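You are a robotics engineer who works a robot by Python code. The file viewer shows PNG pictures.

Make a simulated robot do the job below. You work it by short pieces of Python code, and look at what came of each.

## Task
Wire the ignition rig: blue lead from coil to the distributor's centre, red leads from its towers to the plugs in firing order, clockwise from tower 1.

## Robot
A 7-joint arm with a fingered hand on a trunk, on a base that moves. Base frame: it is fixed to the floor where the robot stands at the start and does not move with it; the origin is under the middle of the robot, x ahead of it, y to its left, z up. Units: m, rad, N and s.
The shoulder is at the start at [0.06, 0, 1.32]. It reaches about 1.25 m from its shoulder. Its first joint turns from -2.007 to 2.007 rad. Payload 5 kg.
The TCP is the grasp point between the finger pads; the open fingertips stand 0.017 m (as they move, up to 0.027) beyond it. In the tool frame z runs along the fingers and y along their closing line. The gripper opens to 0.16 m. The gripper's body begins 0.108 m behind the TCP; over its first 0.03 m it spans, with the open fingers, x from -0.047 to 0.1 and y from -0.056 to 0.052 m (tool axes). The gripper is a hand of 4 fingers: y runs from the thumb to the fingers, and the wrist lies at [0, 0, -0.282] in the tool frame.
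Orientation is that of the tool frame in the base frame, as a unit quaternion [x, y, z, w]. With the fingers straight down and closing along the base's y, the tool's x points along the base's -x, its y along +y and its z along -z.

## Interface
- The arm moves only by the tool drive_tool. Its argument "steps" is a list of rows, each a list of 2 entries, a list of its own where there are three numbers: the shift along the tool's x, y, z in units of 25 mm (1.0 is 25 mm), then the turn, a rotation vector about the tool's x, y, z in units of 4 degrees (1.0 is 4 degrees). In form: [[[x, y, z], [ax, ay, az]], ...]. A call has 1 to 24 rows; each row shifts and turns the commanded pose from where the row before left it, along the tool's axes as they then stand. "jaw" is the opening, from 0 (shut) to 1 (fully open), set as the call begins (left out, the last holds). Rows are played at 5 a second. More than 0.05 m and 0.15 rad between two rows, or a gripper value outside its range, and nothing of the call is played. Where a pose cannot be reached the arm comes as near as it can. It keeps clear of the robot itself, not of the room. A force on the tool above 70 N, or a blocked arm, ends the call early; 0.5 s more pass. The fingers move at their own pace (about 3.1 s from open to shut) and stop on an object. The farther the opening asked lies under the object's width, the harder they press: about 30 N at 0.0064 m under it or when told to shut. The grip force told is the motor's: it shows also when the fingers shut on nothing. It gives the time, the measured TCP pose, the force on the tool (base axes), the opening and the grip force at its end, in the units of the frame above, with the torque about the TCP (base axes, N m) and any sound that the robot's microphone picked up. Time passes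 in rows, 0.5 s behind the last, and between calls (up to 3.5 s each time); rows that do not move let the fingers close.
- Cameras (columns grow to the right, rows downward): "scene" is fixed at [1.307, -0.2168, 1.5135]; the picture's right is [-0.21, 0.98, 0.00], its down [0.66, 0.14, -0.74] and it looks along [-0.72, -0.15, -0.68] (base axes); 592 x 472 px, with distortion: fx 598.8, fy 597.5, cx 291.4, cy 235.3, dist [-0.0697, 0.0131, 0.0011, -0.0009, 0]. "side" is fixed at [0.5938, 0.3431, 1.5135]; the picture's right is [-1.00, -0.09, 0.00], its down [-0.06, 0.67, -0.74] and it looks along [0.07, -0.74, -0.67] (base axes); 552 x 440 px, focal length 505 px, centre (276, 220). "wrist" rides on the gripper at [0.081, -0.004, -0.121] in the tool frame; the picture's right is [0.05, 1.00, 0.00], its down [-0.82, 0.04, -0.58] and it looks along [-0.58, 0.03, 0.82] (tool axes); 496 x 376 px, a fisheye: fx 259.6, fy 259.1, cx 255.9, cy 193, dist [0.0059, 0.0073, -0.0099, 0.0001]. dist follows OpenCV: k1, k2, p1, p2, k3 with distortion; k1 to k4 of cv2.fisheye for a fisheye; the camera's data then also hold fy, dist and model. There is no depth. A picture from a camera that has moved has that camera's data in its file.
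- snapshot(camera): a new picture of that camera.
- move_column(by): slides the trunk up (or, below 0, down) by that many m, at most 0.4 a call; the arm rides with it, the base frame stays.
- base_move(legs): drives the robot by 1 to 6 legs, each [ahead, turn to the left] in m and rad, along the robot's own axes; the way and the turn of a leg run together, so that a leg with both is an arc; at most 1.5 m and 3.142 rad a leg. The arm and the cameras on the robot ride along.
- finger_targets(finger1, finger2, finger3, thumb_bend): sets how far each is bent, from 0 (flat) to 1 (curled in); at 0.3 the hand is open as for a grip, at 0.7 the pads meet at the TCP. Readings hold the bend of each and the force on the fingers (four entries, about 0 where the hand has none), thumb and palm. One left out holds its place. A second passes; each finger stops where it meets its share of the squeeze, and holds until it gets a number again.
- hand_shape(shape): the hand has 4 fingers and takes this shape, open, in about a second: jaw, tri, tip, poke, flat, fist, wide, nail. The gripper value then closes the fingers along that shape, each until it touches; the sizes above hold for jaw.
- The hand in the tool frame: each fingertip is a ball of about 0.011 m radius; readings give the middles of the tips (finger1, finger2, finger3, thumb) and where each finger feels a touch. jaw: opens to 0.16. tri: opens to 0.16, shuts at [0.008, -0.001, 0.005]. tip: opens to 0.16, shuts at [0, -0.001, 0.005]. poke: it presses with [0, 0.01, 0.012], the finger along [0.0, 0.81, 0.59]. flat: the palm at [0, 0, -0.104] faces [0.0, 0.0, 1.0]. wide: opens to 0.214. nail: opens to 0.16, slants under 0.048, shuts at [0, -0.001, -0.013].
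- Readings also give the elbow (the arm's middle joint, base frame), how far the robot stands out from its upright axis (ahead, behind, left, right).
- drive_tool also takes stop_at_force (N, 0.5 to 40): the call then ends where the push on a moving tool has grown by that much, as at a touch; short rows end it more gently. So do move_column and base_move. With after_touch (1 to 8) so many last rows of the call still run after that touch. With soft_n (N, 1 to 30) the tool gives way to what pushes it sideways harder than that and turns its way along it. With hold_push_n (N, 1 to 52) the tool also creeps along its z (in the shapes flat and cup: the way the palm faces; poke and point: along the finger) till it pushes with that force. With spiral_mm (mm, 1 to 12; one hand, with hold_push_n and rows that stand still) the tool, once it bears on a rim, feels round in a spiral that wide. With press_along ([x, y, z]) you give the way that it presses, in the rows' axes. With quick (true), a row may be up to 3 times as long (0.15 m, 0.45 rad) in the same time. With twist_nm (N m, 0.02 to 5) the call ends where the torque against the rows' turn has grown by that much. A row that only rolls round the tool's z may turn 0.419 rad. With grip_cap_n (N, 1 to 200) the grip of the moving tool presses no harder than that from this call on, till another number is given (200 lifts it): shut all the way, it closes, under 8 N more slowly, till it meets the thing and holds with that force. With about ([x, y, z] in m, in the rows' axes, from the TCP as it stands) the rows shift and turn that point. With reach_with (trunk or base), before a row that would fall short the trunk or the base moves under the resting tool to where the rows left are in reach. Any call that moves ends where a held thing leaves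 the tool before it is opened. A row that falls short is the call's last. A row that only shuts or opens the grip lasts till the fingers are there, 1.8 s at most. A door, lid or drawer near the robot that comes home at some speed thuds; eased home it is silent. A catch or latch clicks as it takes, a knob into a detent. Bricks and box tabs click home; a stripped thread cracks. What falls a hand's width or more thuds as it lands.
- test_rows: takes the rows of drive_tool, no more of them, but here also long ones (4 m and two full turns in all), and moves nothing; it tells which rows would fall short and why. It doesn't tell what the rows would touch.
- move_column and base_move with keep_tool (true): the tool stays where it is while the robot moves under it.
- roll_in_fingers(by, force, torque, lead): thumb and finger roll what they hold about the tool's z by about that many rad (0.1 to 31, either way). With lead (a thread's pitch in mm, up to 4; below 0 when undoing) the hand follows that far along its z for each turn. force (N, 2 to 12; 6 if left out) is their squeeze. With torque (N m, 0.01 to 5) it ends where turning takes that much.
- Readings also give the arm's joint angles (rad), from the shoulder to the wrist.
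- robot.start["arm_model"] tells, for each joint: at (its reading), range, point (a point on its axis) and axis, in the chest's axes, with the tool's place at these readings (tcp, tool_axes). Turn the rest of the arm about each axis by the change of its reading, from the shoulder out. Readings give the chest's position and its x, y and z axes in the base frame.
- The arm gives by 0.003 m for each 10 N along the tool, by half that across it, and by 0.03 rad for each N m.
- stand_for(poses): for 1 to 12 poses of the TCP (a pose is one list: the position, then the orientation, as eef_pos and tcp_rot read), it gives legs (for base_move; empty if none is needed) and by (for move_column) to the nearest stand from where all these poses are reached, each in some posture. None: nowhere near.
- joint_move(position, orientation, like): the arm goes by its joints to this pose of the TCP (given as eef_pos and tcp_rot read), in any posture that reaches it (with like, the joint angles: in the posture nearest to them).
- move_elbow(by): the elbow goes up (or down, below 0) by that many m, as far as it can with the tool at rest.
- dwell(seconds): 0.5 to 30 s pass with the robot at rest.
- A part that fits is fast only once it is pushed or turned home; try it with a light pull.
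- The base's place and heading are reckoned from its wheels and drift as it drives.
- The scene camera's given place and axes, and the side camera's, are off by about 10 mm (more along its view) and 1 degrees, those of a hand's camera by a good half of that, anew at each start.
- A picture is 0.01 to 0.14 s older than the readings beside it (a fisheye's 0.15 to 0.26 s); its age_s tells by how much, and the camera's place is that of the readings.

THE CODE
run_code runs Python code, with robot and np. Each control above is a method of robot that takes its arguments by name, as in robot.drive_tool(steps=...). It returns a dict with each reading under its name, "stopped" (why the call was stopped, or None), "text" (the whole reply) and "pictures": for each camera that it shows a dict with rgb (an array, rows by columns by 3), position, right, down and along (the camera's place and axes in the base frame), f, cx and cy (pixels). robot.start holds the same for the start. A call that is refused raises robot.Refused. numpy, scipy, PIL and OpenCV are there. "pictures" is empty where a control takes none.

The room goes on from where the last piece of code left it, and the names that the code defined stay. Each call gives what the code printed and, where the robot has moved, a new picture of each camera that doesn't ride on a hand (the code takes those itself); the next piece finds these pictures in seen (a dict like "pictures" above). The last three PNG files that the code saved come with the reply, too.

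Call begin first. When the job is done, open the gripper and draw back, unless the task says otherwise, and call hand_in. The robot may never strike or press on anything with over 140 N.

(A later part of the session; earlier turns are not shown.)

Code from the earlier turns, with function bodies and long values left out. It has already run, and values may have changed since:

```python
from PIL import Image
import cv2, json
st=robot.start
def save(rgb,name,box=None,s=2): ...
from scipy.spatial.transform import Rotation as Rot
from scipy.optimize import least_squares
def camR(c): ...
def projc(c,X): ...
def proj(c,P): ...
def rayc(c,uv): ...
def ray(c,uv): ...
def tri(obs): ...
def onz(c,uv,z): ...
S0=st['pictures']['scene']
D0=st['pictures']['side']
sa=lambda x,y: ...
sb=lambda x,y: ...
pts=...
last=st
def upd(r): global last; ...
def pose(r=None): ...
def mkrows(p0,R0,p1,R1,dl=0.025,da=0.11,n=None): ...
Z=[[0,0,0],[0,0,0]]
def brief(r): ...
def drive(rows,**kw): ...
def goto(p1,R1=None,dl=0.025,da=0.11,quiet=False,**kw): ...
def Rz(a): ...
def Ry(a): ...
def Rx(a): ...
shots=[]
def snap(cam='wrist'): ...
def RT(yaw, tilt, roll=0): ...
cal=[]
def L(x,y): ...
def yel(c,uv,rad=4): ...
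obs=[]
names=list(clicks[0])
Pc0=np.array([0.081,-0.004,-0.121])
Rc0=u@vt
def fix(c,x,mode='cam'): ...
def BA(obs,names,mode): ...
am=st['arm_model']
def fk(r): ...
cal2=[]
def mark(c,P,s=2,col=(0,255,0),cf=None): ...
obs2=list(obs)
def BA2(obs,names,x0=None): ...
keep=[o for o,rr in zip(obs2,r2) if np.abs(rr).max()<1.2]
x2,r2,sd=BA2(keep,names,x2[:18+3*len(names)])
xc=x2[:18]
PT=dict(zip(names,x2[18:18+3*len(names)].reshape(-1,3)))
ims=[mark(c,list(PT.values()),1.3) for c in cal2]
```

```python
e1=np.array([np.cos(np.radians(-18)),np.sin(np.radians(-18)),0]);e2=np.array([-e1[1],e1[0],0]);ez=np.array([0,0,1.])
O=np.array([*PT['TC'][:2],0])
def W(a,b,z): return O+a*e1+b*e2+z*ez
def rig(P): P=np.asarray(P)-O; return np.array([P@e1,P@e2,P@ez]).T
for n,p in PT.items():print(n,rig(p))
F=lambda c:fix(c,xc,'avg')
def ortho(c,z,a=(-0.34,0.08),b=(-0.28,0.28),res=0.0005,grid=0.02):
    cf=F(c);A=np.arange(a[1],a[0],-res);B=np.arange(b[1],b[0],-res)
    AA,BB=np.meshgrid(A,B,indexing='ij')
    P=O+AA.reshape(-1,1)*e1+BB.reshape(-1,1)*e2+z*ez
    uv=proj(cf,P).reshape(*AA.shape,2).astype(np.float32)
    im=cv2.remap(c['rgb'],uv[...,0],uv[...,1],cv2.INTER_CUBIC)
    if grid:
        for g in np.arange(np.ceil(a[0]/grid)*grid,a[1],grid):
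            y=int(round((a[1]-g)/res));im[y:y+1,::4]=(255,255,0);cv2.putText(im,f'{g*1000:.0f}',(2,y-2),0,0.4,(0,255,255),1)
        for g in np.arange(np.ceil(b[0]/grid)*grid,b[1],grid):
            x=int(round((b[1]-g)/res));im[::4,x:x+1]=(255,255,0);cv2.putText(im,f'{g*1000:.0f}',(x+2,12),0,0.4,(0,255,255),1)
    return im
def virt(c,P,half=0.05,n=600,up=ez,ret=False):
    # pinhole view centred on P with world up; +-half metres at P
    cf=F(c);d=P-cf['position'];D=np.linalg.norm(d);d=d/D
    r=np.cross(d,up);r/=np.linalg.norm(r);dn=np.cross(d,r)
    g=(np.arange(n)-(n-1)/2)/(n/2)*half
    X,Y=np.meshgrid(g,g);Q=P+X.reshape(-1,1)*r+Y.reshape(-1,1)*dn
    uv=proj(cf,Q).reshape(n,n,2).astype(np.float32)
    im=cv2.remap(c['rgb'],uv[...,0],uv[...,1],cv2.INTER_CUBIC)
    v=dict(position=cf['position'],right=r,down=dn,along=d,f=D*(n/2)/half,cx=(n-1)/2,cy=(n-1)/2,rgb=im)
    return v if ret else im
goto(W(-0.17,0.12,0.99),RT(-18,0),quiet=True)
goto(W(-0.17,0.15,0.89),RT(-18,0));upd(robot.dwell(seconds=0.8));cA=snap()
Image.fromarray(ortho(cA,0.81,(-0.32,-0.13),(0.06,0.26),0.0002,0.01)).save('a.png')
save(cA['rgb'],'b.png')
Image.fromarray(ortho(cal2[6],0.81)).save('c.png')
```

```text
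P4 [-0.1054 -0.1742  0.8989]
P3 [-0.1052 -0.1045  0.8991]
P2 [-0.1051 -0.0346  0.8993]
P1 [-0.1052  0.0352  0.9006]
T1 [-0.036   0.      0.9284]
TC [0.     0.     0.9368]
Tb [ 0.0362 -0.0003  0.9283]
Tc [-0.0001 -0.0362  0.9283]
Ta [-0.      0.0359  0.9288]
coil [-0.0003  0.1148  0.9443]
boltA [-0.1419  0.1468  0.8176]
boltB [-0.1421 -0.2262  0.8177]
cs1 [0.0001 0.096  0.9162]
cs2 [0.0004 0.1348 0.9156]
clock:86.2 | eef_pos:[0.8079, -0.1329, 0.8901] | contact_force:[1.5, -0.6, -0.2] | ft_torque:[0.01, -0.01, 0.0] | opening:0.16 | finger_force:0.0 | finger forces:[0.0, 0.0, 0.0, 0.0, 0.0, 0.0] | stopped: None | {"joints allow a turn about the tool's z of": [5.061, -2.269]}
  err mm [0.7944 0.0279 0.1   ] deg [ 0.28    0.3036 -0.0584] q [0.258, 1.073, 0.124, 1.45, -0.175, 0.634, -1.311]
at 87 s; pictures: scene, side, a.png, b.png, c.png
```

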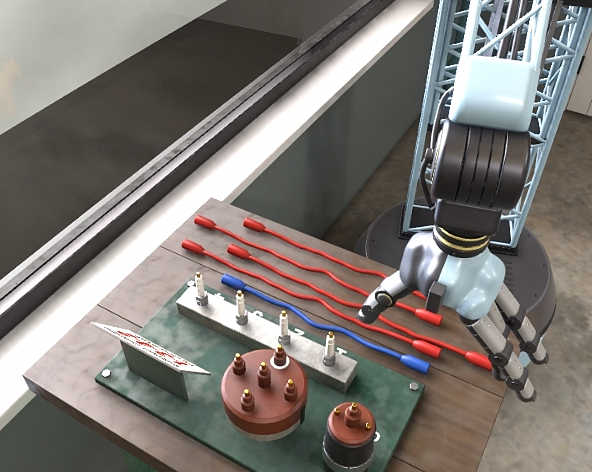

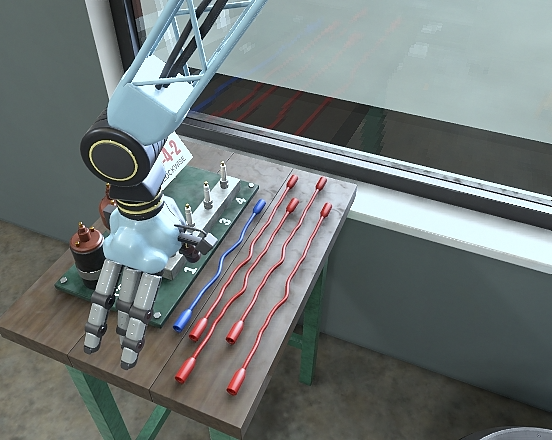

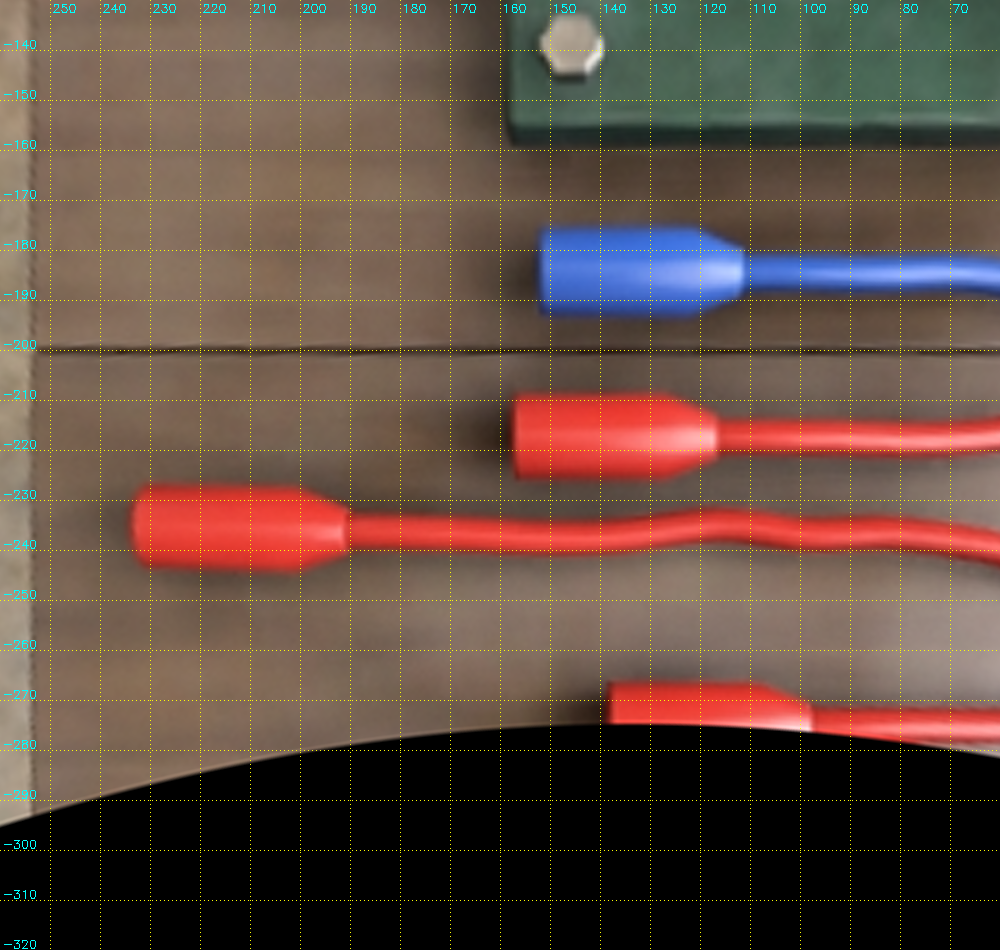

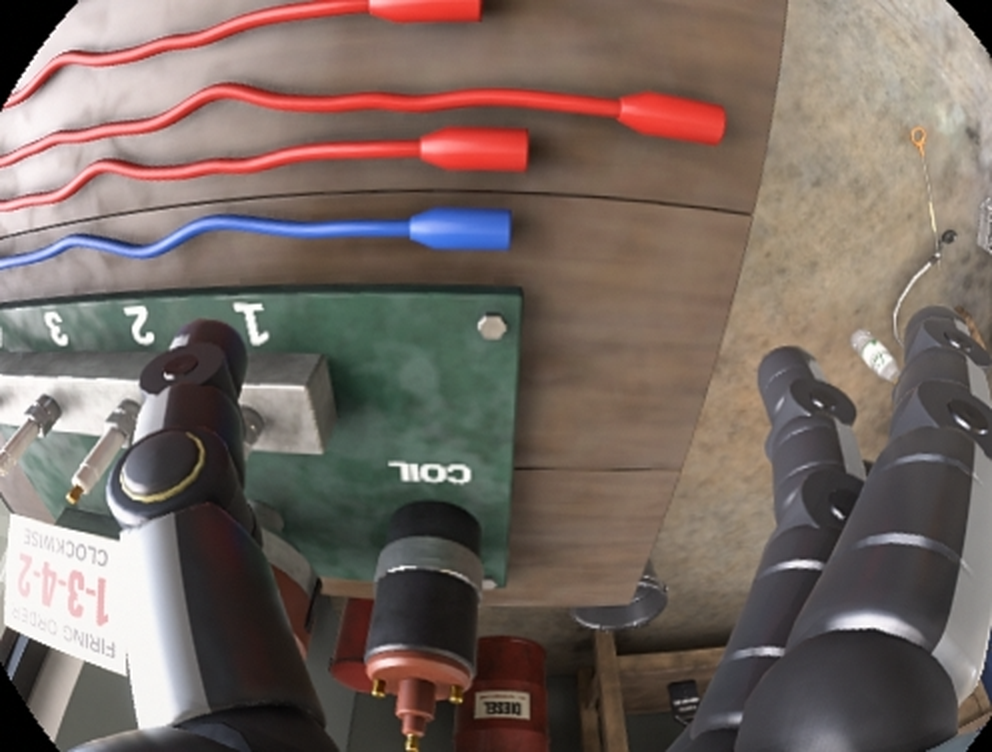

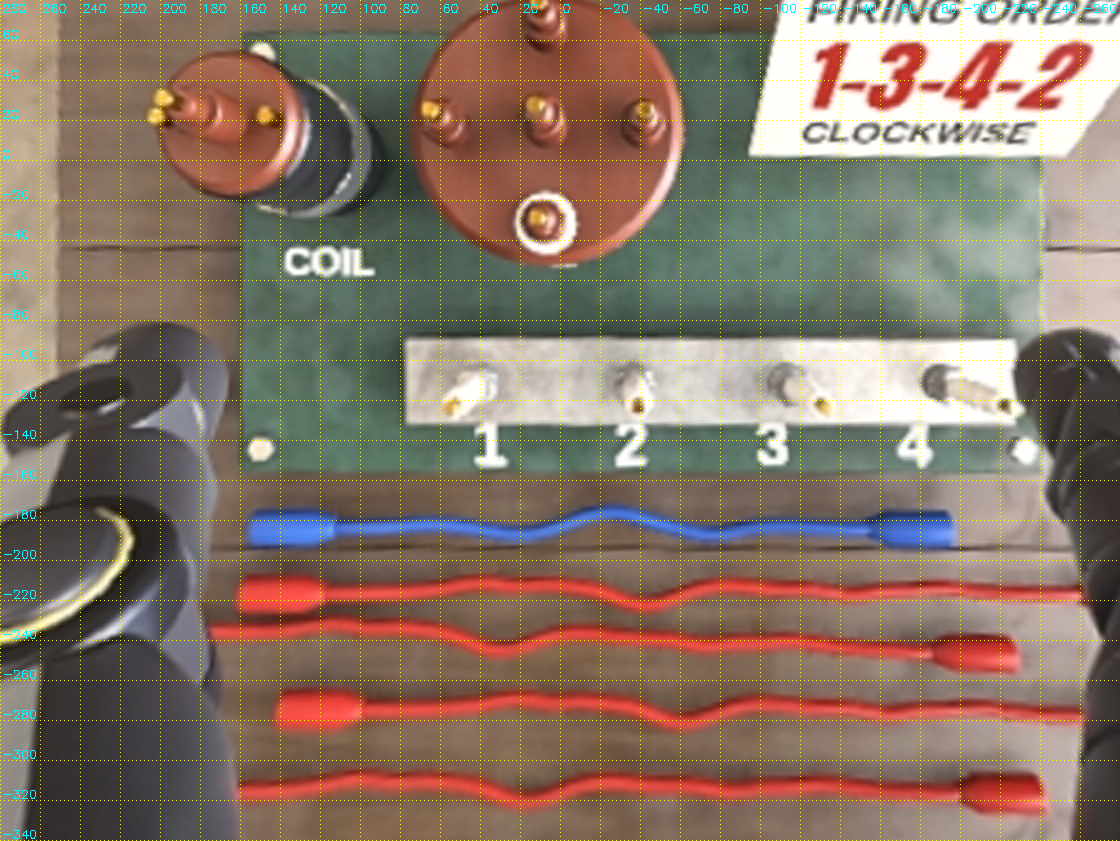

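```python
goto(W(-0.22,0.15,0.98),RT(-18,0),quiet=True)
def gridim(im,half,step=0.01):
    im=im.copy();n=im.shape[0]
    for g in np.arange(-np.floor(half/step)*step,half,step):
        x=int(round((n-1)/2+g/half*n/2))
        if 0<=x<n: im[::6,x]=(0,255,255);im[x,::6]=(0,255,255)
    return im
ims=[gridim(virt(cal2[1],PT['Ta']-0.01*ez,0.035),0.035),gridim(virt(cal2[1],PT['coil']-0.01*ez,0.035),0.035),gridim(virt(cal2[8],PT['P1']-0.02*ez,0.035),0.035)]
Image.fromarray(np.hstack(ims)).save('a.png')
for c,k in((cal2[1],'Ta'),(cal2[1],'coil'),(cal2[8],'P1')):
    d=PT[k]-F(c)['position'];print(k,np.degrees(np.arcsin(d[2]/np.linalg.norm(d))))
def toolpt(c,uv,x):
    cf=F(c);d=c['tR'].T@ray(cf,uv);o=c['tR'].T@(cf['position']-c['tp']);return o+d*(x-o[0])/d[0]
c=shots[3]
for n,xy,x in [('thumbPIP',(785,297),.014),('thumbDIP',(873,243),.012),('fDIP',(1065,240),.011),('fPIP',(1143,315),.012),('thumbtip',(925,232),0),('ftip',(1018,235),0)]:
    print(n,toolpt(c,((xy[0]-645)/1.3,xy[1]/1.3),x))
v=virt(c,c['tp'],0.06,800,up=-c['tR'][:,0],ret=True)
im=v['rgb'].copy()
for t in ([0.0002,0.0198,0.0061],[0.0002,-0.0211,0.0039]):
    P=c['tp']+c['tR']@t;uv=proj(v,P)[0];cv2.circle(im,tuple(int(round(a)) for a in uv),int(round(0.011*v['f']/np.linalg.norm(P-v['position']))),(0,255,0),1)
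Image.fromarray(im).save('b.png')
save(D0['rgb'],'c.png',(165,295,255,405),9)
```

```text
Ta -33.83111605817904
coil -26.912222916901886
P1 -42.14587941482516
thumbPIP [ 0.014  -0.0573 -0.052 ]
thumbDIP [ 0.012  -0.0363 -0.0187]
fDIP [ 0.011   0.0373 -0.0107]
fPIP [ 0.012   0.0548 -0.0525]
thumbtip [ 0.     -0.0205  0.008 ]
ftip [0.     0.0215 0.0083]
at 88 s; pictures: scene, side, a.png, b.png, c.png
```

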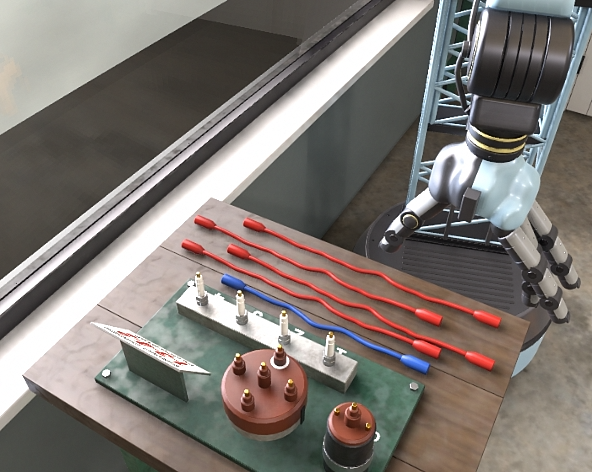

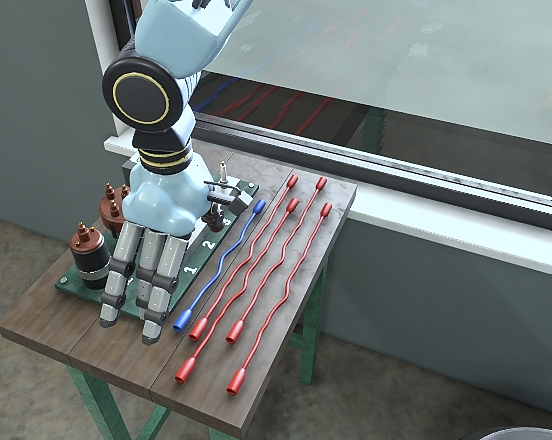

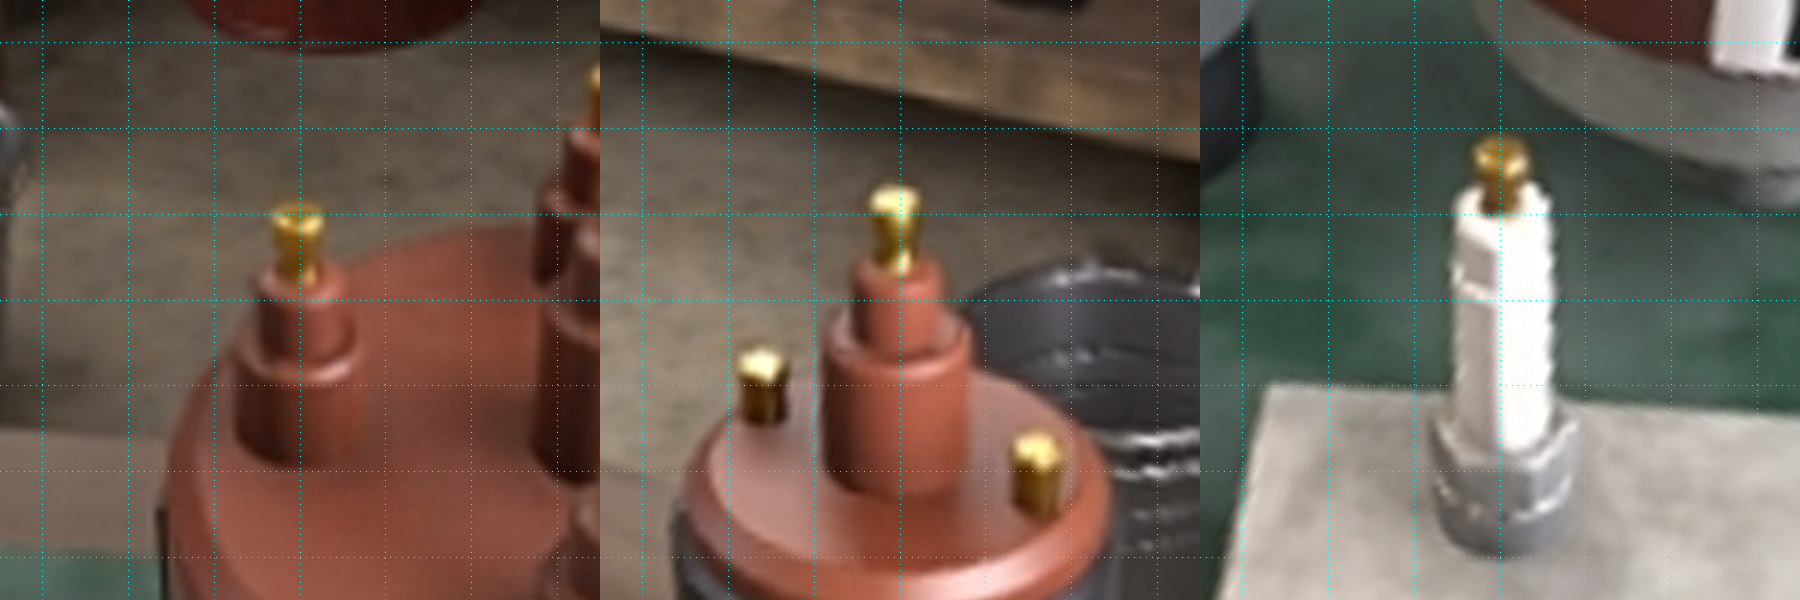

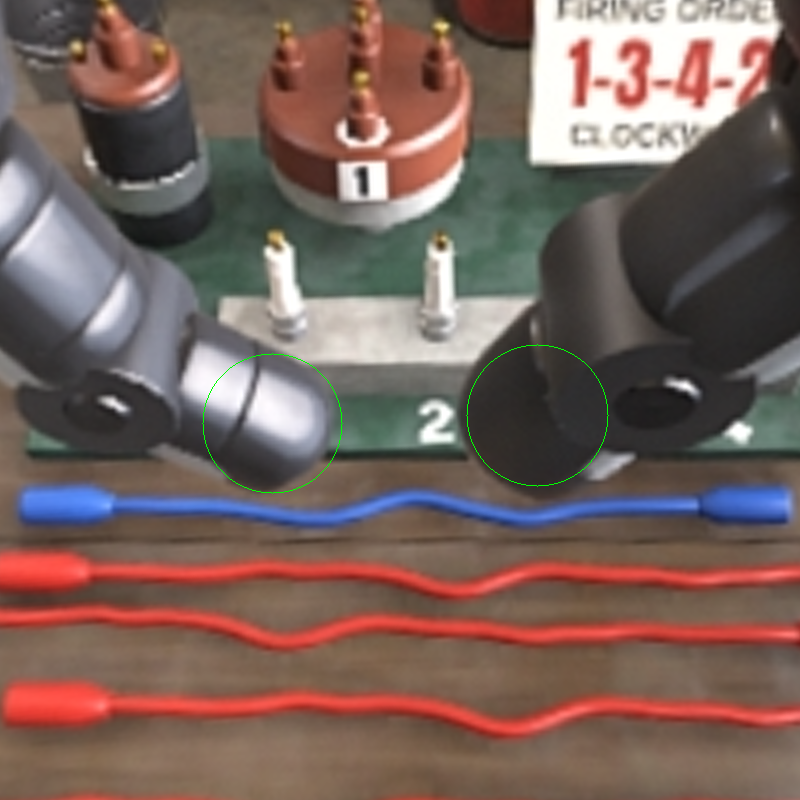

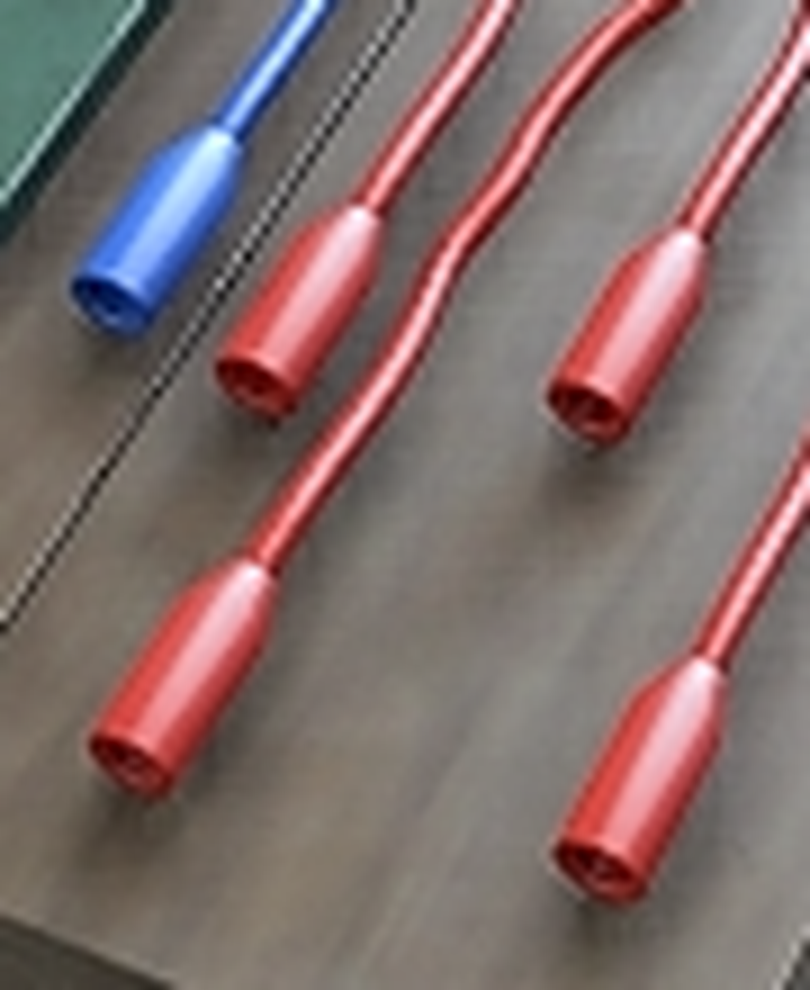

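```python
goto(W(-0.25,0.05,1.05),RT(-108,0),quiet=True)
r=drive([Z],jaw=0.2);r=drive([Z]*3);print(r['fingertips'],r['bend'],r['opening'])
ims=[]
for f1,f3 in[(0.0,0.0),(0.5,0.5),(0.85,0.85),(1,1)]:
    r=upd(robot.finger_targets(finger1=f1,finger3=f3));r=upd(robot.dwell(seconds=1.5));print(r['shape'],r['fingertips'],r['bend'],r['opening'],r['finger forces'])
    ims.append((snap('wrist'),snap('scene'),snap('side')))
for f2,t in[(0.63,0.63),(0.66,0.66)]:
    r=upd(robot.finger_targets(finger2=f2,thumb_bend=t));print(r['shape'],r['fingertips'],r['bend'],r['opening'],r['finger forces'])
ims.append((snap('wrist'),snap('scene'),snap('side')))
save(np.hstack([i[0]['rgb'] for i in ims[2:]]),'a.png',None,1.3)
save(np.hstack([i[1]['rgb'][:280,280:540] for i in ims[2:]]),'b.png',None,2.4)
save(np.hstack([i[2]['rgb'][:280,130:390] for i in (ims[0],ims[2],ims[4])]),'c.png',None,2.4)
```

```text
[[0.0293, 0.1237, -0.0151], [-0.0001, 0.0267, 0.0062], [-0.03, 0.1225, -0.0131], [-0.0008, -0.0291, 0.0039]] [0.02, 0.62, 0.02, 0.62] 0.0319
fingers [[0.0305, 0.1259, -0.0174], [-0.0001, 0.0267, 0.0062], [-0.0295, 0.1261, -0.0161], [-0.0008, -0.0291, 0.0039]] [0.0, 0.62, 0.0, 0.62] 0.1446 [0.0, 0.0, 0.1, 0.1, 0.0, 0.0]
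fingers [[0.0298, 0.053, 0.0068], [-0.0001, 0.0267, 0.0062], [-0.0298, 0.0546, 0.0082], [-0.0008, -0.0291, 0.0039]] [0.49, 0.62, 0.48, 0.62] 0.0725 [0.1, 0.0, 0.0, 0.0, 0.0, 0.1]
fingers [[0.0295, -0.0162, -0.0199], [-0.0001, 0.0267, 0.0062], [-0.0296, -0.0158, -0.0199], [-0.0008, -0.0291, 0.0039]] [0.85, 0.62, 0.85, 0.62] 0.0256 [0.0, 0.1, 0.0, 0.1, 0.1, 0.0]
fingers [[0.0302, -0.0253, -0.0531], [-0.0001, 0.0267, 0.0062], [-0.0301, -0.0249, -0.0522], [-0.0003, -0.0292, 0.0043]] [1.0, 0.62, 1.0, 0.37] 0.0494 [0.1, 0.0, 0.0, 0.0, 0.0, 0.1]
fingers [[0.0302, -0.0253, -0.0531], [0.0002, 0.0233, 0.0056], [-0.0301, -0.0249, -0.0522], [0.0002, -0.0194, -0.0033]] [1.0, 0.63, 1.0, 0.64] 0.0438 [0.0, 0.0, 0.0, 0.0, 0.0, 0.0]
fingers [[0.0302, -0.0253, -0.0531], [0.0004, 0.018, 0.0065], [-0.0301, -0.0249, -0.0522], [0.0001, -0.0113, -0.0064]] [1.0, 0.66, 1.0, 0.67] 0.043 [0.0, 0.0, 0.1, 0.1, 0.0, 0.0]
at 109 s; pictures: scene, side, a.png, b.png, c.png
```

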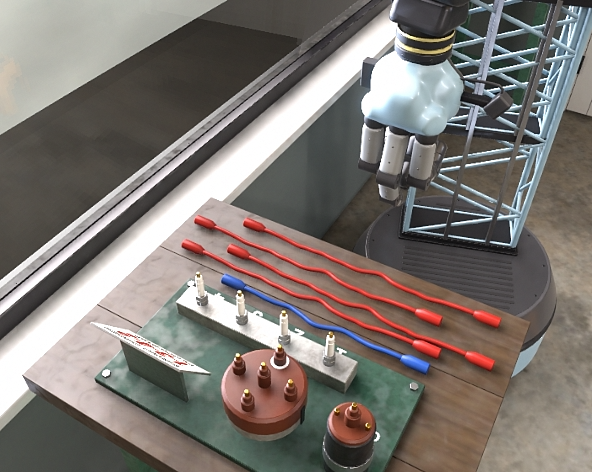

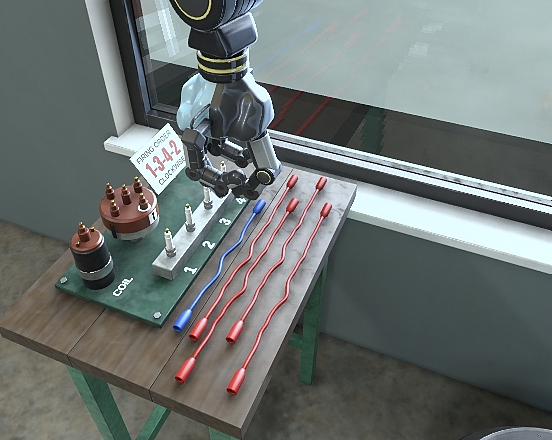

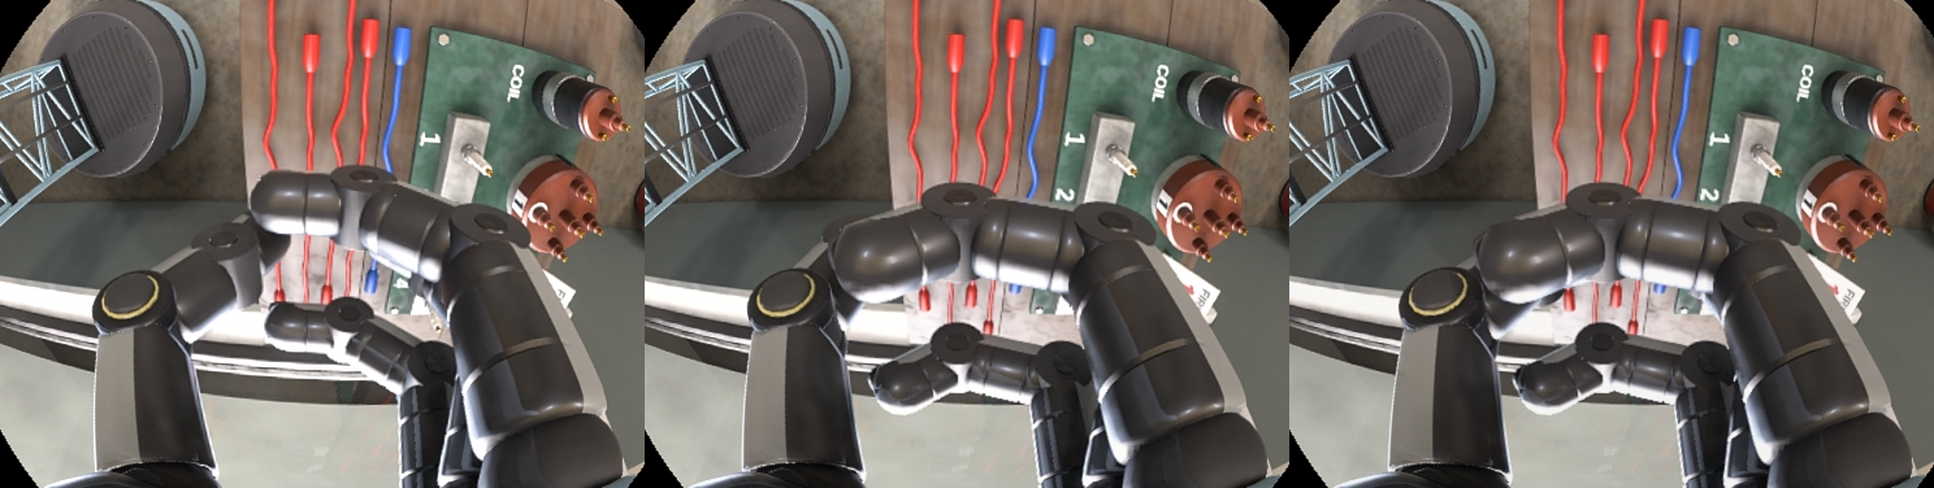

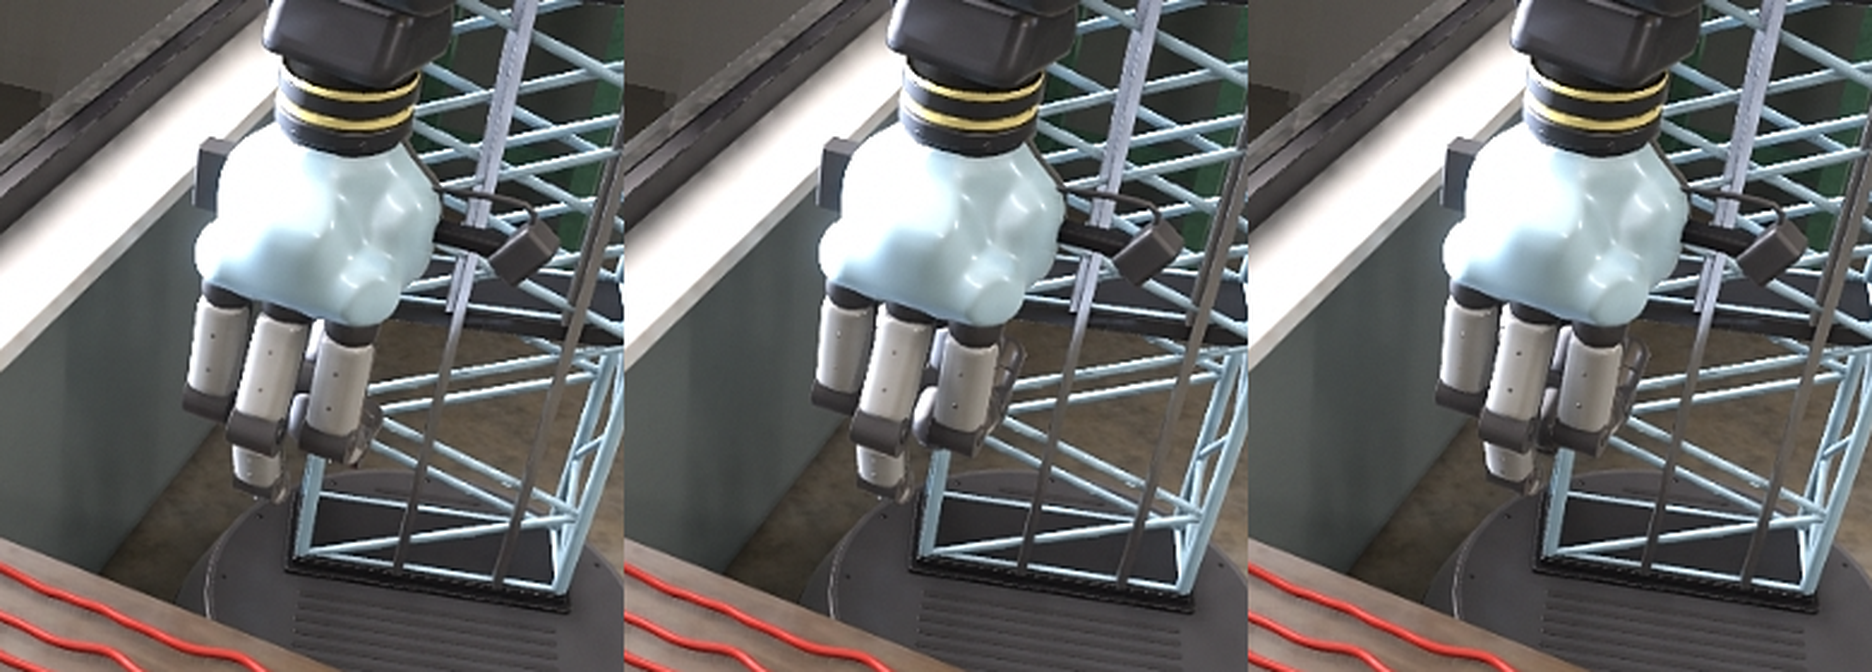

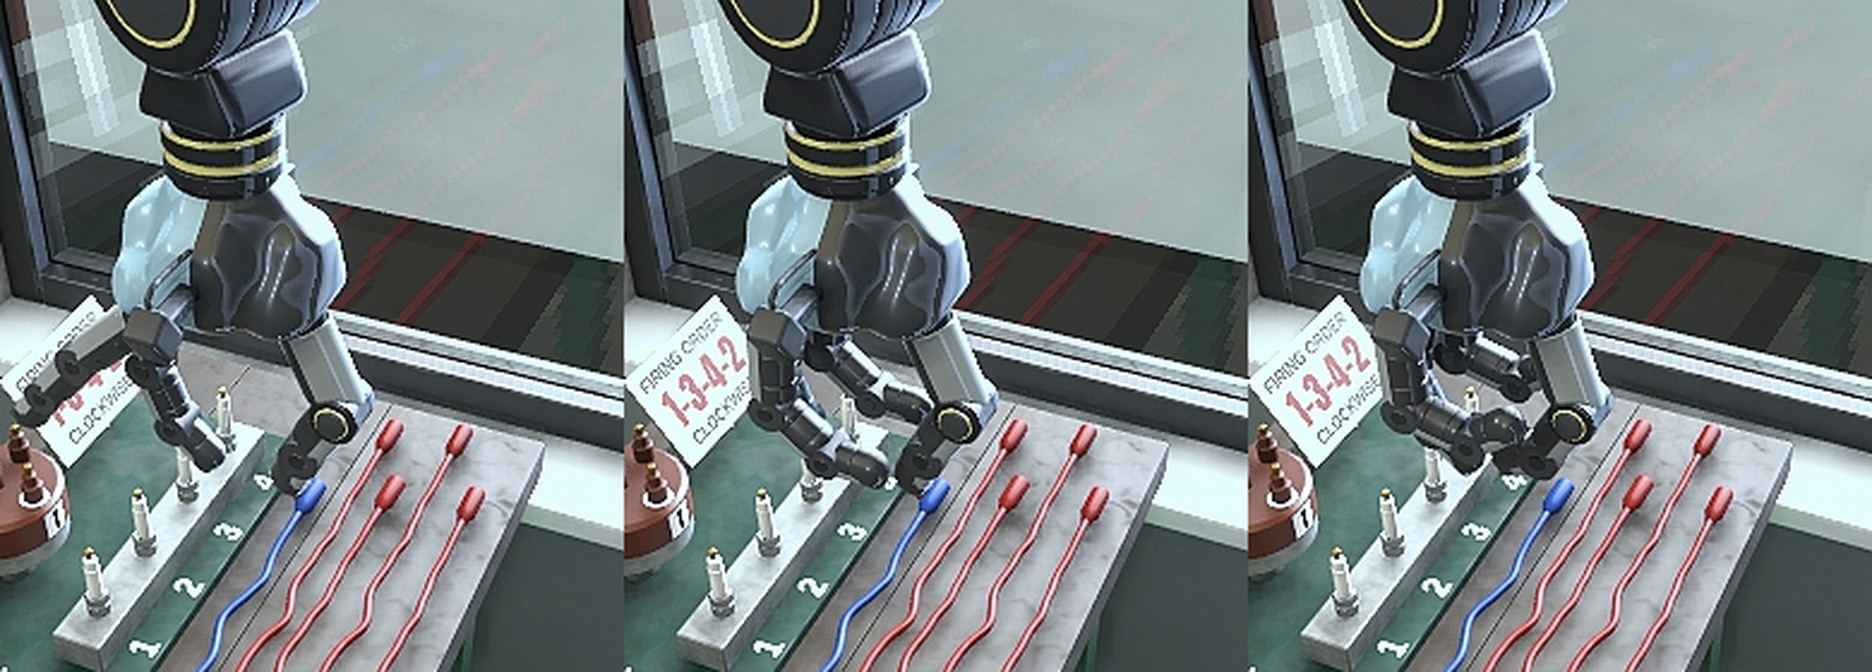

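```python
upd(robot.hand_shape(shape='tip'));r=drive([Z],jaw=0.19);r=drive([Z]*3);print(r['fingertips'],r['bend'],r['opening'])
FS,FD=F(S0),F(D0)
def t2(a,b):
    P,e=tri([(FS,np.array(sa(*a))+1/6),(FD,np.array(sb(*b))+1/7)]);return rig(P),e
for k,(a,b) in {'sTL':((360,573),(350,208)),'sTR':((91,428),(484,82)),'sBL':((452,580),(447,332)),'railFL':((892,546),(497,603)),'railBL':((857,612),(428,574)),'boardFL':((1096,619),(460,785)),'boardFR':((394,296),(801,298)),'tableFR':((455,53),(1145,297)),'bm':pts['bluemouthL'],'bn':pts['blueneckL'],'bmR':pts['bluemouthR'],'bnR':pts['blueneckR']}.items():
    print(k,*t2(a,b))
print('tableFL',rig(onz(FS,sa(1410,428),0.802)),'tableBR',rig(onz(FS,(24,376),0.802)),'boardBR',rig(onz(FS,sa(105,595),0.814)))
# sill / wall
print('sill',rig(tri([(FD,sb(260,150)),(F(cal[3]),L(1537,352))])[0]),rig(onz(FS,(0,427),0.80)),rig(onz(FS,(0,427),0.85)),rig(onz(FD,(552,248),0.85)),rig(onz(FD,(552,248),0.8)))
Image.fromarray(ortho(shots[2],0.81,(-0.36,-0.13),(-0.34,0.28),0.0004)).save('a.png')
Image.fromarray(ortho(S0,0.81,(-0.36,0.1),(-0.36,0.28),0.0005)).save('b.png')
```

```text
[[0.0303, 0.1217, -0.0131], [0.0004, 0.0245, 0.0063], [-0.0303, 0.1227, -0.0129], [-0.0007, -0.0279, 0.004]] [0.03, 0.63, 0.02, 0.62] 0.0308
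sTL [ 0.0484 -0.0855  0.9265] [0.4, 0.2]
sTR [ 0.0484 -0.2258  0.9267] [0.2, 0.1]
sBL [-0.0025 -0.0848  0.855 ] [0.6, 0.4]
railFL [-0.1263  0.0684  0.8366] [0.4, 0.3]
railBL [-0.0857  0.0694  0.8401] [0.8, 0.6]
boardFL [-0.1548  0.1585  0.8111] [1.6, 1.3]
boardFR [-0.1551 -0.236   0.8135] [0.5, 0.4]
tableFR [-0.3495 -0.3352  0.8015] [0.5, 0.4]
bm [-0.1831  0.1526  0.8106] [0.8, 0.7]
bn [-0.1817  0.1122  0.8082] [0.8, 0.6]
bmR [-0.1822 -0.1944  0.811 ] [0.7, 0.5]
bnR [-0.1844 -0.1515  0.8118] [0.2, 0.2]
tableFL [-0.3464  0.2602  0.802 ] tableBR [ 0.108  -0.3343  0.802 ] boardBR [ 0.0636 -0.2379  0.814 ]
sill [ 0.4009 -0.3832  0.6776] [ 0.1802 -0.3025  0.8   ] [ 0.1907 -0.2658  0.85  ] [-0.7377 -0.2387  0.85  ] [-0.754  -0.2974  0.8   ]
at 113 s; pictures: scene, side, a.png, b.png
```

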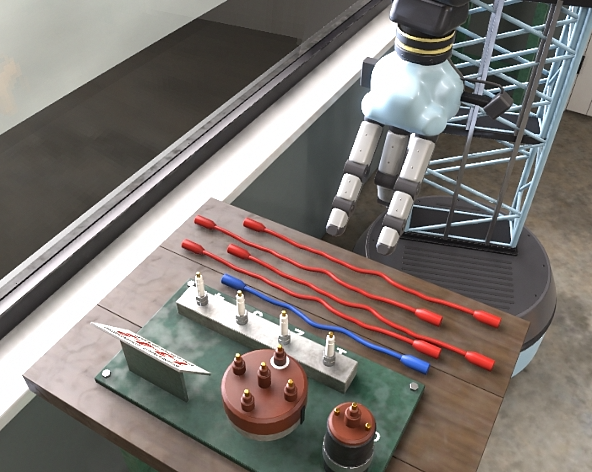

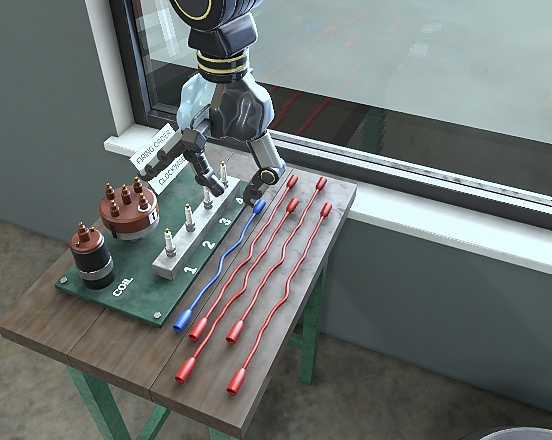

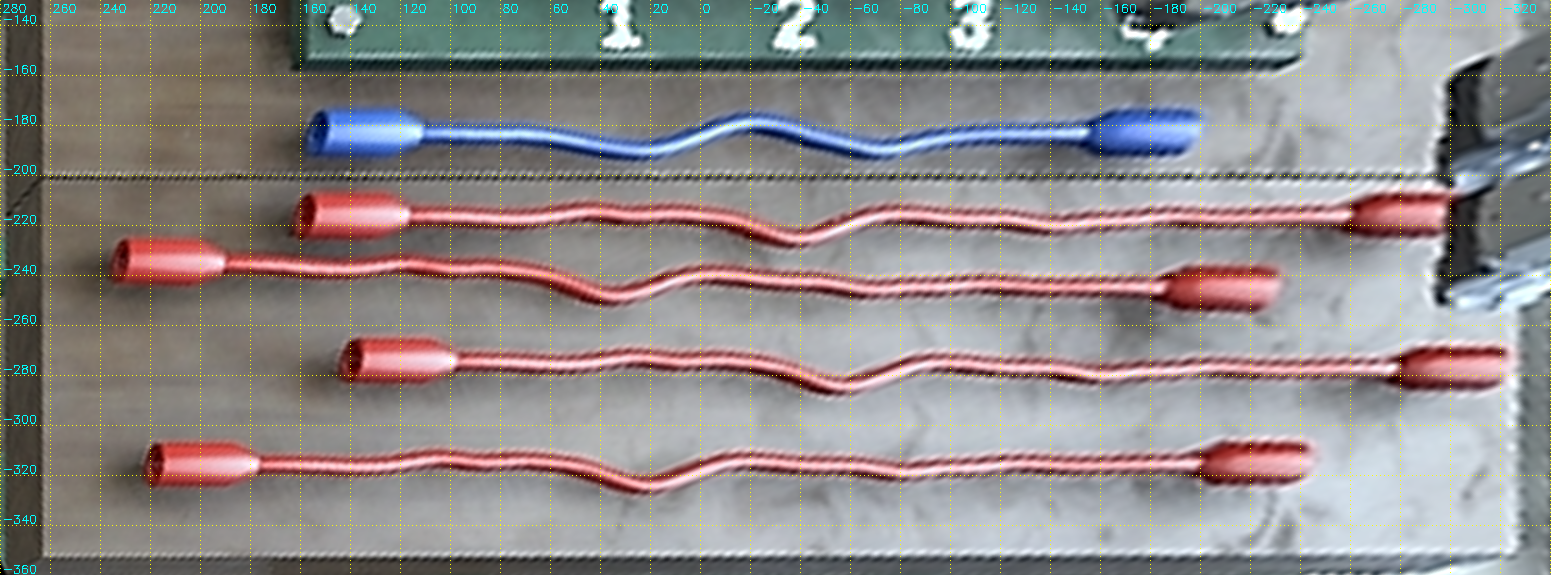

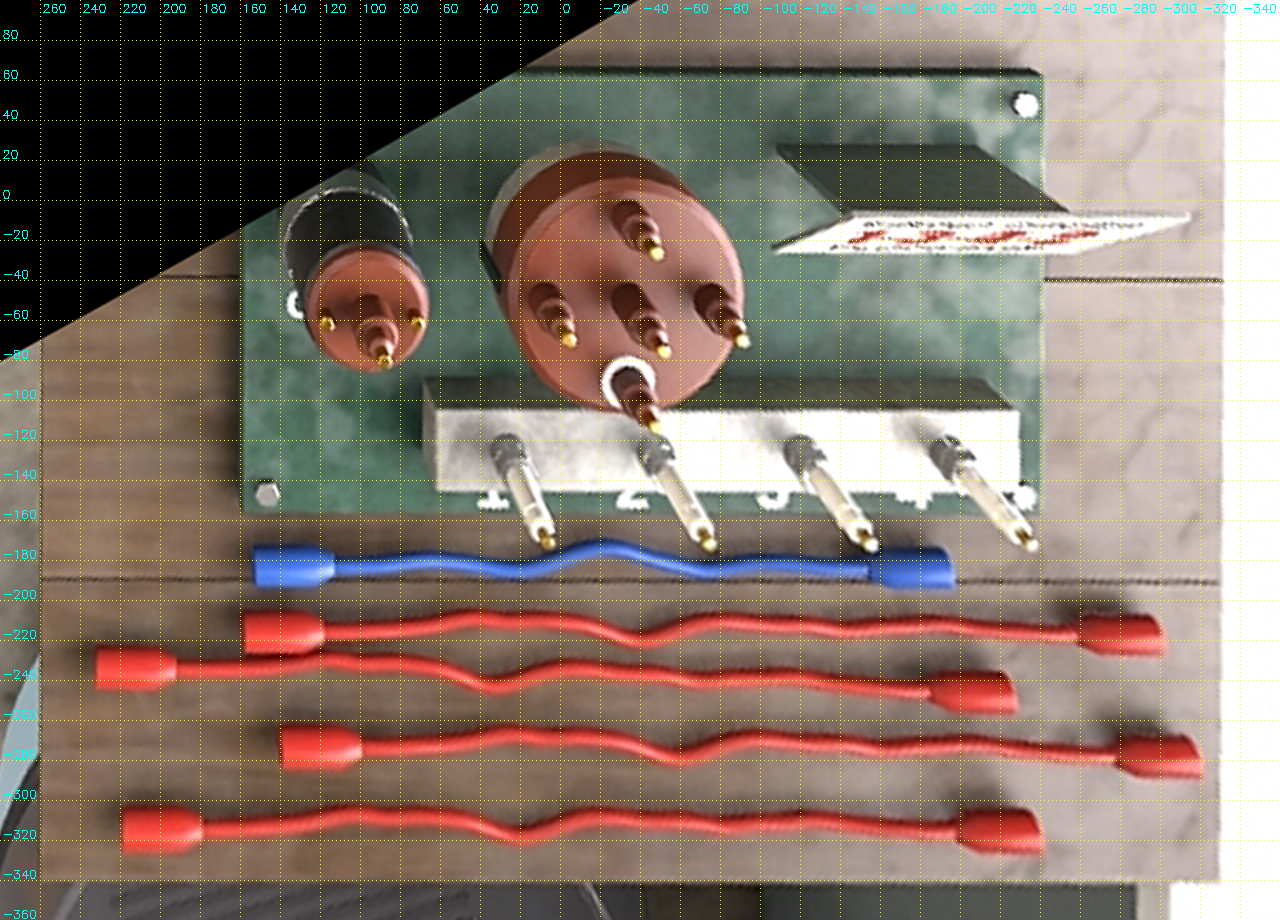

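```python
ZT=0.802
def handpts(o=0.017):
    h=o/2;S=[]
    def cap(n,a,b,ra,rb,k=5,first=True):
        for t in np.linspace(0,1,k)[0 if first else 1:]:S.append((n,*(np.array(a)*(1-t)+np.array(b)*t),ra*(1-t)+rb*t))
    ft=(0,h+.010,.006);fd=(0,h+.027,-.011);fp=(0,.055+.6*(h-.01),-.0525);fm=(0,.037,-.105)
    tt=(0,-h-.012,.004);td=(0,-h-.027,-.019);tp=(0,-.058-.5*(h-.01),-.052);tm=(0,-.04,-.11)
    S.append(('ftip',*ft,.011));S.append(('ttip',*tt,.013))
    cap('f',ft,fd,.011,.013,3,False);cap('f',fd,fp,.013,.015);cap('f',fp,fm,.015,.015)
    cap('t',tt,td,.013,.015,3,False);cap('t',td,tp,.015,.017);cap('t',tp,tm,.017,.017)
    for x,n in((.03,'i1'),(-.03,'i3')): cap(n,(x,.037,-.105),(x,.123,-.0135),.014,.0115,10)
    for x in(-.028,0,.028):
        for y in(-.033,0,.03):
            for z in(-.126,-.15):S.append(('palm',x,y,z,.023))
    cap('cam',(.05,0,-.125),(.085,-.004,-.125),.012,.02,4)
    cap('wrist',(0,0,-.17),(0,0,-.23),.04,.05,4);S.append(('wrist',0,0,-.282,.07))
    return [s[0] for s in S],np.array([s[1:] for s in S])
def dbox(P,lo,hi):
    q=np.maximum(np.array(lo)-P,P-np.array(hi));return np.linalg.norm(np.maximum(q,0),axis=1)+np.minimum(q.max(1),0)
def dcyl(P,c,r,z0,z1):
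    q=np.stack([np.hypot(P[:,0]-c[0],P[:,1]-c[1])-r,np.maximum(z0-P[:,2],P[:,2]-z1)],1);return np.linalg.norm(np.maximum(q,0),axis=1)+np.minimum(q.max(1),0)
TERM={k:rig(PT[k]) for k in ['P1','P2','P3','P4','T1','Ta','Tb','Tc','TC','coil']}
booted=set();extra={}
def obst(P,booted):
    D={'table':dbox(P,(-.35,-.335,.7),(.108,.26,ZT)),'board':dbox(P,(-.157,-.241,.8),(.063,.161,.8135)),'rail':dbox(P,(-.126,-.21,.8),(-.085,.07,.839)),
       'dist':dcyl(P,(0,0),.052,.8,.901),'coilb':dcyl(P,TERM['coil'],.029,.8,.911),'cs':dbox(P,(-.003,.093,.9),(.003,.138,.919)),'wall':P[:,1]+.40}
    u=np.array([.051,0,.0715]);Ls=np.linalg.norm(u);u/=Ls;Q=P-np.array([-.0025,0,.855])
    D['sign']=dbox(np.stack([Q@u,Q[:,1],Q@np.array([u[2],0,-u[0]])],1),(0,-.226,-.002),(Ls,-.085,.002))
    for k,t in TERM.items():
        if k in booted: D[k]=np.minimum(dcyl(P,t,.0088,.8,t[2]+.018),dcyl(P,t,.0045,.8,t[2]+.04))
        else: D[k]=np.minimum(dcyl(P,t,.008,.8,t[2]-.016),np.minimum(dcyl(P,t,.0055,.8,t[2]-.007),dcyl(P,t,.003,.8,t[2]+.003)))
    for k,(pp,rr) in extra.items(): D[k]=np.linalg.norm(P[:,None]-np.array(pp)[None],axis=2).min(1)-rr
    return D
def clear(p,R,o=0.017,skip=(),bt=None,top=3,skipparts=()):
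    n,H=handpts(o);P=rig(p+H[:,:3]@R.T);out=[]
    n=np.array(n)
    for k,d in obst(P,booted if bt is None else bt).items():
        if k in skip:continue
        d=d-H[:,3]
        for part in set(n):
            if part in skipparts or (part,k) in skip:continue
            out.append((round(float(d[n==part].min())*1000,1),str(part),k))
    return sorted(out)[:top]
PIN=np.array([0,-0.001,0.005])  # pinch centre in the tool frame
def Rboot(m,alpha,roll=0,up=ez):
    # tool pose for a boot with mouth direction m; in the tool, m=(sin a,0,cos a); roll about m from 'hand above'
    m=m/np.linalg.norm(m);u=up-m*(up@m);u/=np.linalg.norm(u);u=Rot.from_rotvec(m*np.radians(roll)).apply(u)
    a=np.radians(abs(alpha));z=np.cos(a)*m-np.sin(a)*u;x=np.sign(alpha)*(np.sin(a)*m+np.cos(a)*u)
    return np.array([x,np.cross(z,x),z]).T
def Rins(head,alpha):
    # insertion: mouth down, fingers pointing along heading 'head' (deg from rig forward)
    h=Rz(head)@e1;return Rboot(-ez,alpha,0,-h)
TIPS=(('ftip','table'),('ttip','table'))
for nm,c,m in(('blueL',W(-.189,.132,.814),e2),('blueR',W(-.189,-.173,.814),-e2)):
    for al in(45,57,-60,-70):
        for roll in(-20,-10,0,10,20):
            R=Rboot(m,al,roll);print(nm,al,roll,clear(c-R@PIN,R,0.024,TIPS))
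```

```text
blueL 45 -20 [(-4.1, 't', 'table'), (1.7, 'ftip', 'board'), (4.8, 'f', 'board')]
blueL 45 -10 [(-4.5, 'i3', 'rail'), (-1.0, 'ftip', 'board'), (-0.6, 'f', 'board')]
blueL 45 0 [(-17.4, 'i3', 'board'), (-13.7, 'i3', 'rail'), (-7.6, 'i3', 'table')]
blueL 45 10 [(-29.0, 'i3', 'table'), (-21.1, 'i3', 'rail'), (-15.2, 'i3', 'board')]
blueL 45 20 [(-49.6, 'i3', 'table'), (-24.8, 'i3', 'rail'), (-16.7, 'i3', 'board')]
blueL 57 -20 [(-2.6, 't', 'table'), (1.6, 'ftip', 'board'), (5.8, 'f', 'board')]
blueL 57 -10 [(-1.1, 'ftip', 'board'), (0.3, 'f', 'board'), (3.0, 't', 'table')]
blueL 57 0 [(-11.8, 'i3', 'board'), (-5.2, 'f', 'board'), (-3.1, 'i3', 'rail')]
blueL 57 10 [(-21.8, 'i3', 'table'), (-13.8, 'i3', 'board'), (-10.8, 'f', 'board')]
blueL 57 20 [(-42.7, 'i3', 'table'), (-17.0, 'i3', 'board'), (-13.8, 'i3', 'rail')]
blueL -60 -20 [(-41.0, 'i1', 'table'), (-12.8, 'i3', 'table'), (-4.7, 'f', 'table')]
blueL -60 -10 [(-20.0, 'i1', 'table'), (-2.1, 'ttip', 'board'), (0.9, 'f', 'table')]
blueL -60 0 [(-3.9, 'ttip', 'board'), (-2.6, 't', 'board'), (1.5, 'i1', 'table')]
blueL -60 10 [(-8.1, 't', 'board'), (-3.8, 'ttip', 'board'), (3.4, 't', 'table')]
blueL -60 20 [(-13.8, 't', 'board'), (-7.3, 'palm', 'P1'), (-2.9, 'ttip', 'board')]
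blueL -70 -20 [(-35.2, 'i1', 'table'), (-15.9, 'i3', 'table'), (-4.2, 'f', 'table')]
blueL -70 -10 [(-14.0, 'i1', 'table'), (-2.1, 'ttip', 'board'), (1.5, 'f', 'table')]
blueL -70 0 [(-3.9, 'ttip', 'board'), (-1.7, 't', 'board'), (7.0, 'f', 'table')]
blueL -70 10 [(-7.2, 't', 'board'), (-3.8, 'ttip', 'board'), (4.3, 't', 'table')]
blueL -70 20 [(-12.9, 't', 'board'), (-2.9, 'ttip', 'board'), (-1.4, 't', 'table')]
blueR 45 -20 [(-22.3, 't', 'rail'), (-13.7, 't', 'board'), (-8.5, 'palm', 'P3')]
blueR 45 -10 [(-12.4, 't', 'rail'), (-10.1, 't', 'board'), (-3.8, 'ttip', 'board')]
blueR 45 0 [(-7.6, 'i3', 'table'), (-4.5, 't', 'board'), (-3.9, 'ttip', 'board')]
blueR 45 10 [(-29.0, 'i3', 'table'), (-2.2, 'ttip', 'board'), (-0.2, 'f', 'table')]
blueR 45 20 [(-49.6, 'i3', 'table'), (-9.7, 'i1', 'table'), (-5.8, 'f', 'table')]
blueR 57 -20 [(-17.3, 't', 'rail'), (-14.1, 't', 'board'), (-8.9, 'palm', 'P3')]
blueR 57 -10 [(-9.4, 't', 'rail'), (-8.5, 't', 'board'), (-3.8, 'ttip', 'board')]
blueR 57 0 [(-3.9, 'ttip', 'board'), (-2.9, 't', 'board'), (-0.3, 'i3', 'table')]
blueR 57 10 [(-21.8, 'i3', 'table'), (-2.1, 'ttip', 'board'), (0.7, 'f', 'table')]
blueR 57 20 [(-42.7, 'i3', 'table'), (-12.0, 'i1', 'table'), (-4.9, 'f', 'table')]
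blueR -60 -20 [(-41.0, 'i1', 'table'), (-23.6, 'i1', 'rail'), (-18.7, 'i1', 'board')]
blueR -60 -10 [(-20.0, 'i1', 'table'), (-17.7, 'i1', 'rail'), (-15.6, 'i1', 'board')]
blueR -60 0 [(-15.2, 'i3', 'P4'), (-11.2, 'i1', 'rail'), (-10.0, 'i1', 'P3')]
blueR -60 10 [(-17.1, 'i3', 'P4'), (-6.5, 'i1', 'P3'), (-3.4, 'i1', 'rail')]
blueR -60 20 [(-9.4, 'i3', 'P4'), (-2.3, 't', 'table'), (-2.0, 'i1', 'P3')]
blueR -70 -20 [(-35.2, 'i1', 'table'), (-20.5, 'i1', 'rail'), (-16.0, 'f', 'rail')]
blueR -70 -10 [(-16.2, 'i1', 'rail'), (-15.4, 'i3', 'P4'), (-14.7, 'i1', 'board')]
blueR -70 0 [(-13.5, 'i3', 'P4'), (-10.5, 'i1', 'rail'), (-4.4, 'f', 'board')]
blueR -70 10 [(-8.5, 'i3', 'P4'), (-1.1, 'ftip', 'board'), (0.7, 'i1', 'P3')]
blueR -70 20 [(-3.6, 'i3', 'P4'), (-1.4, 't', 'table'), (1.5, 'ftip', 'board')]
at 113 s; pictures: none, as the robot has not moved
```

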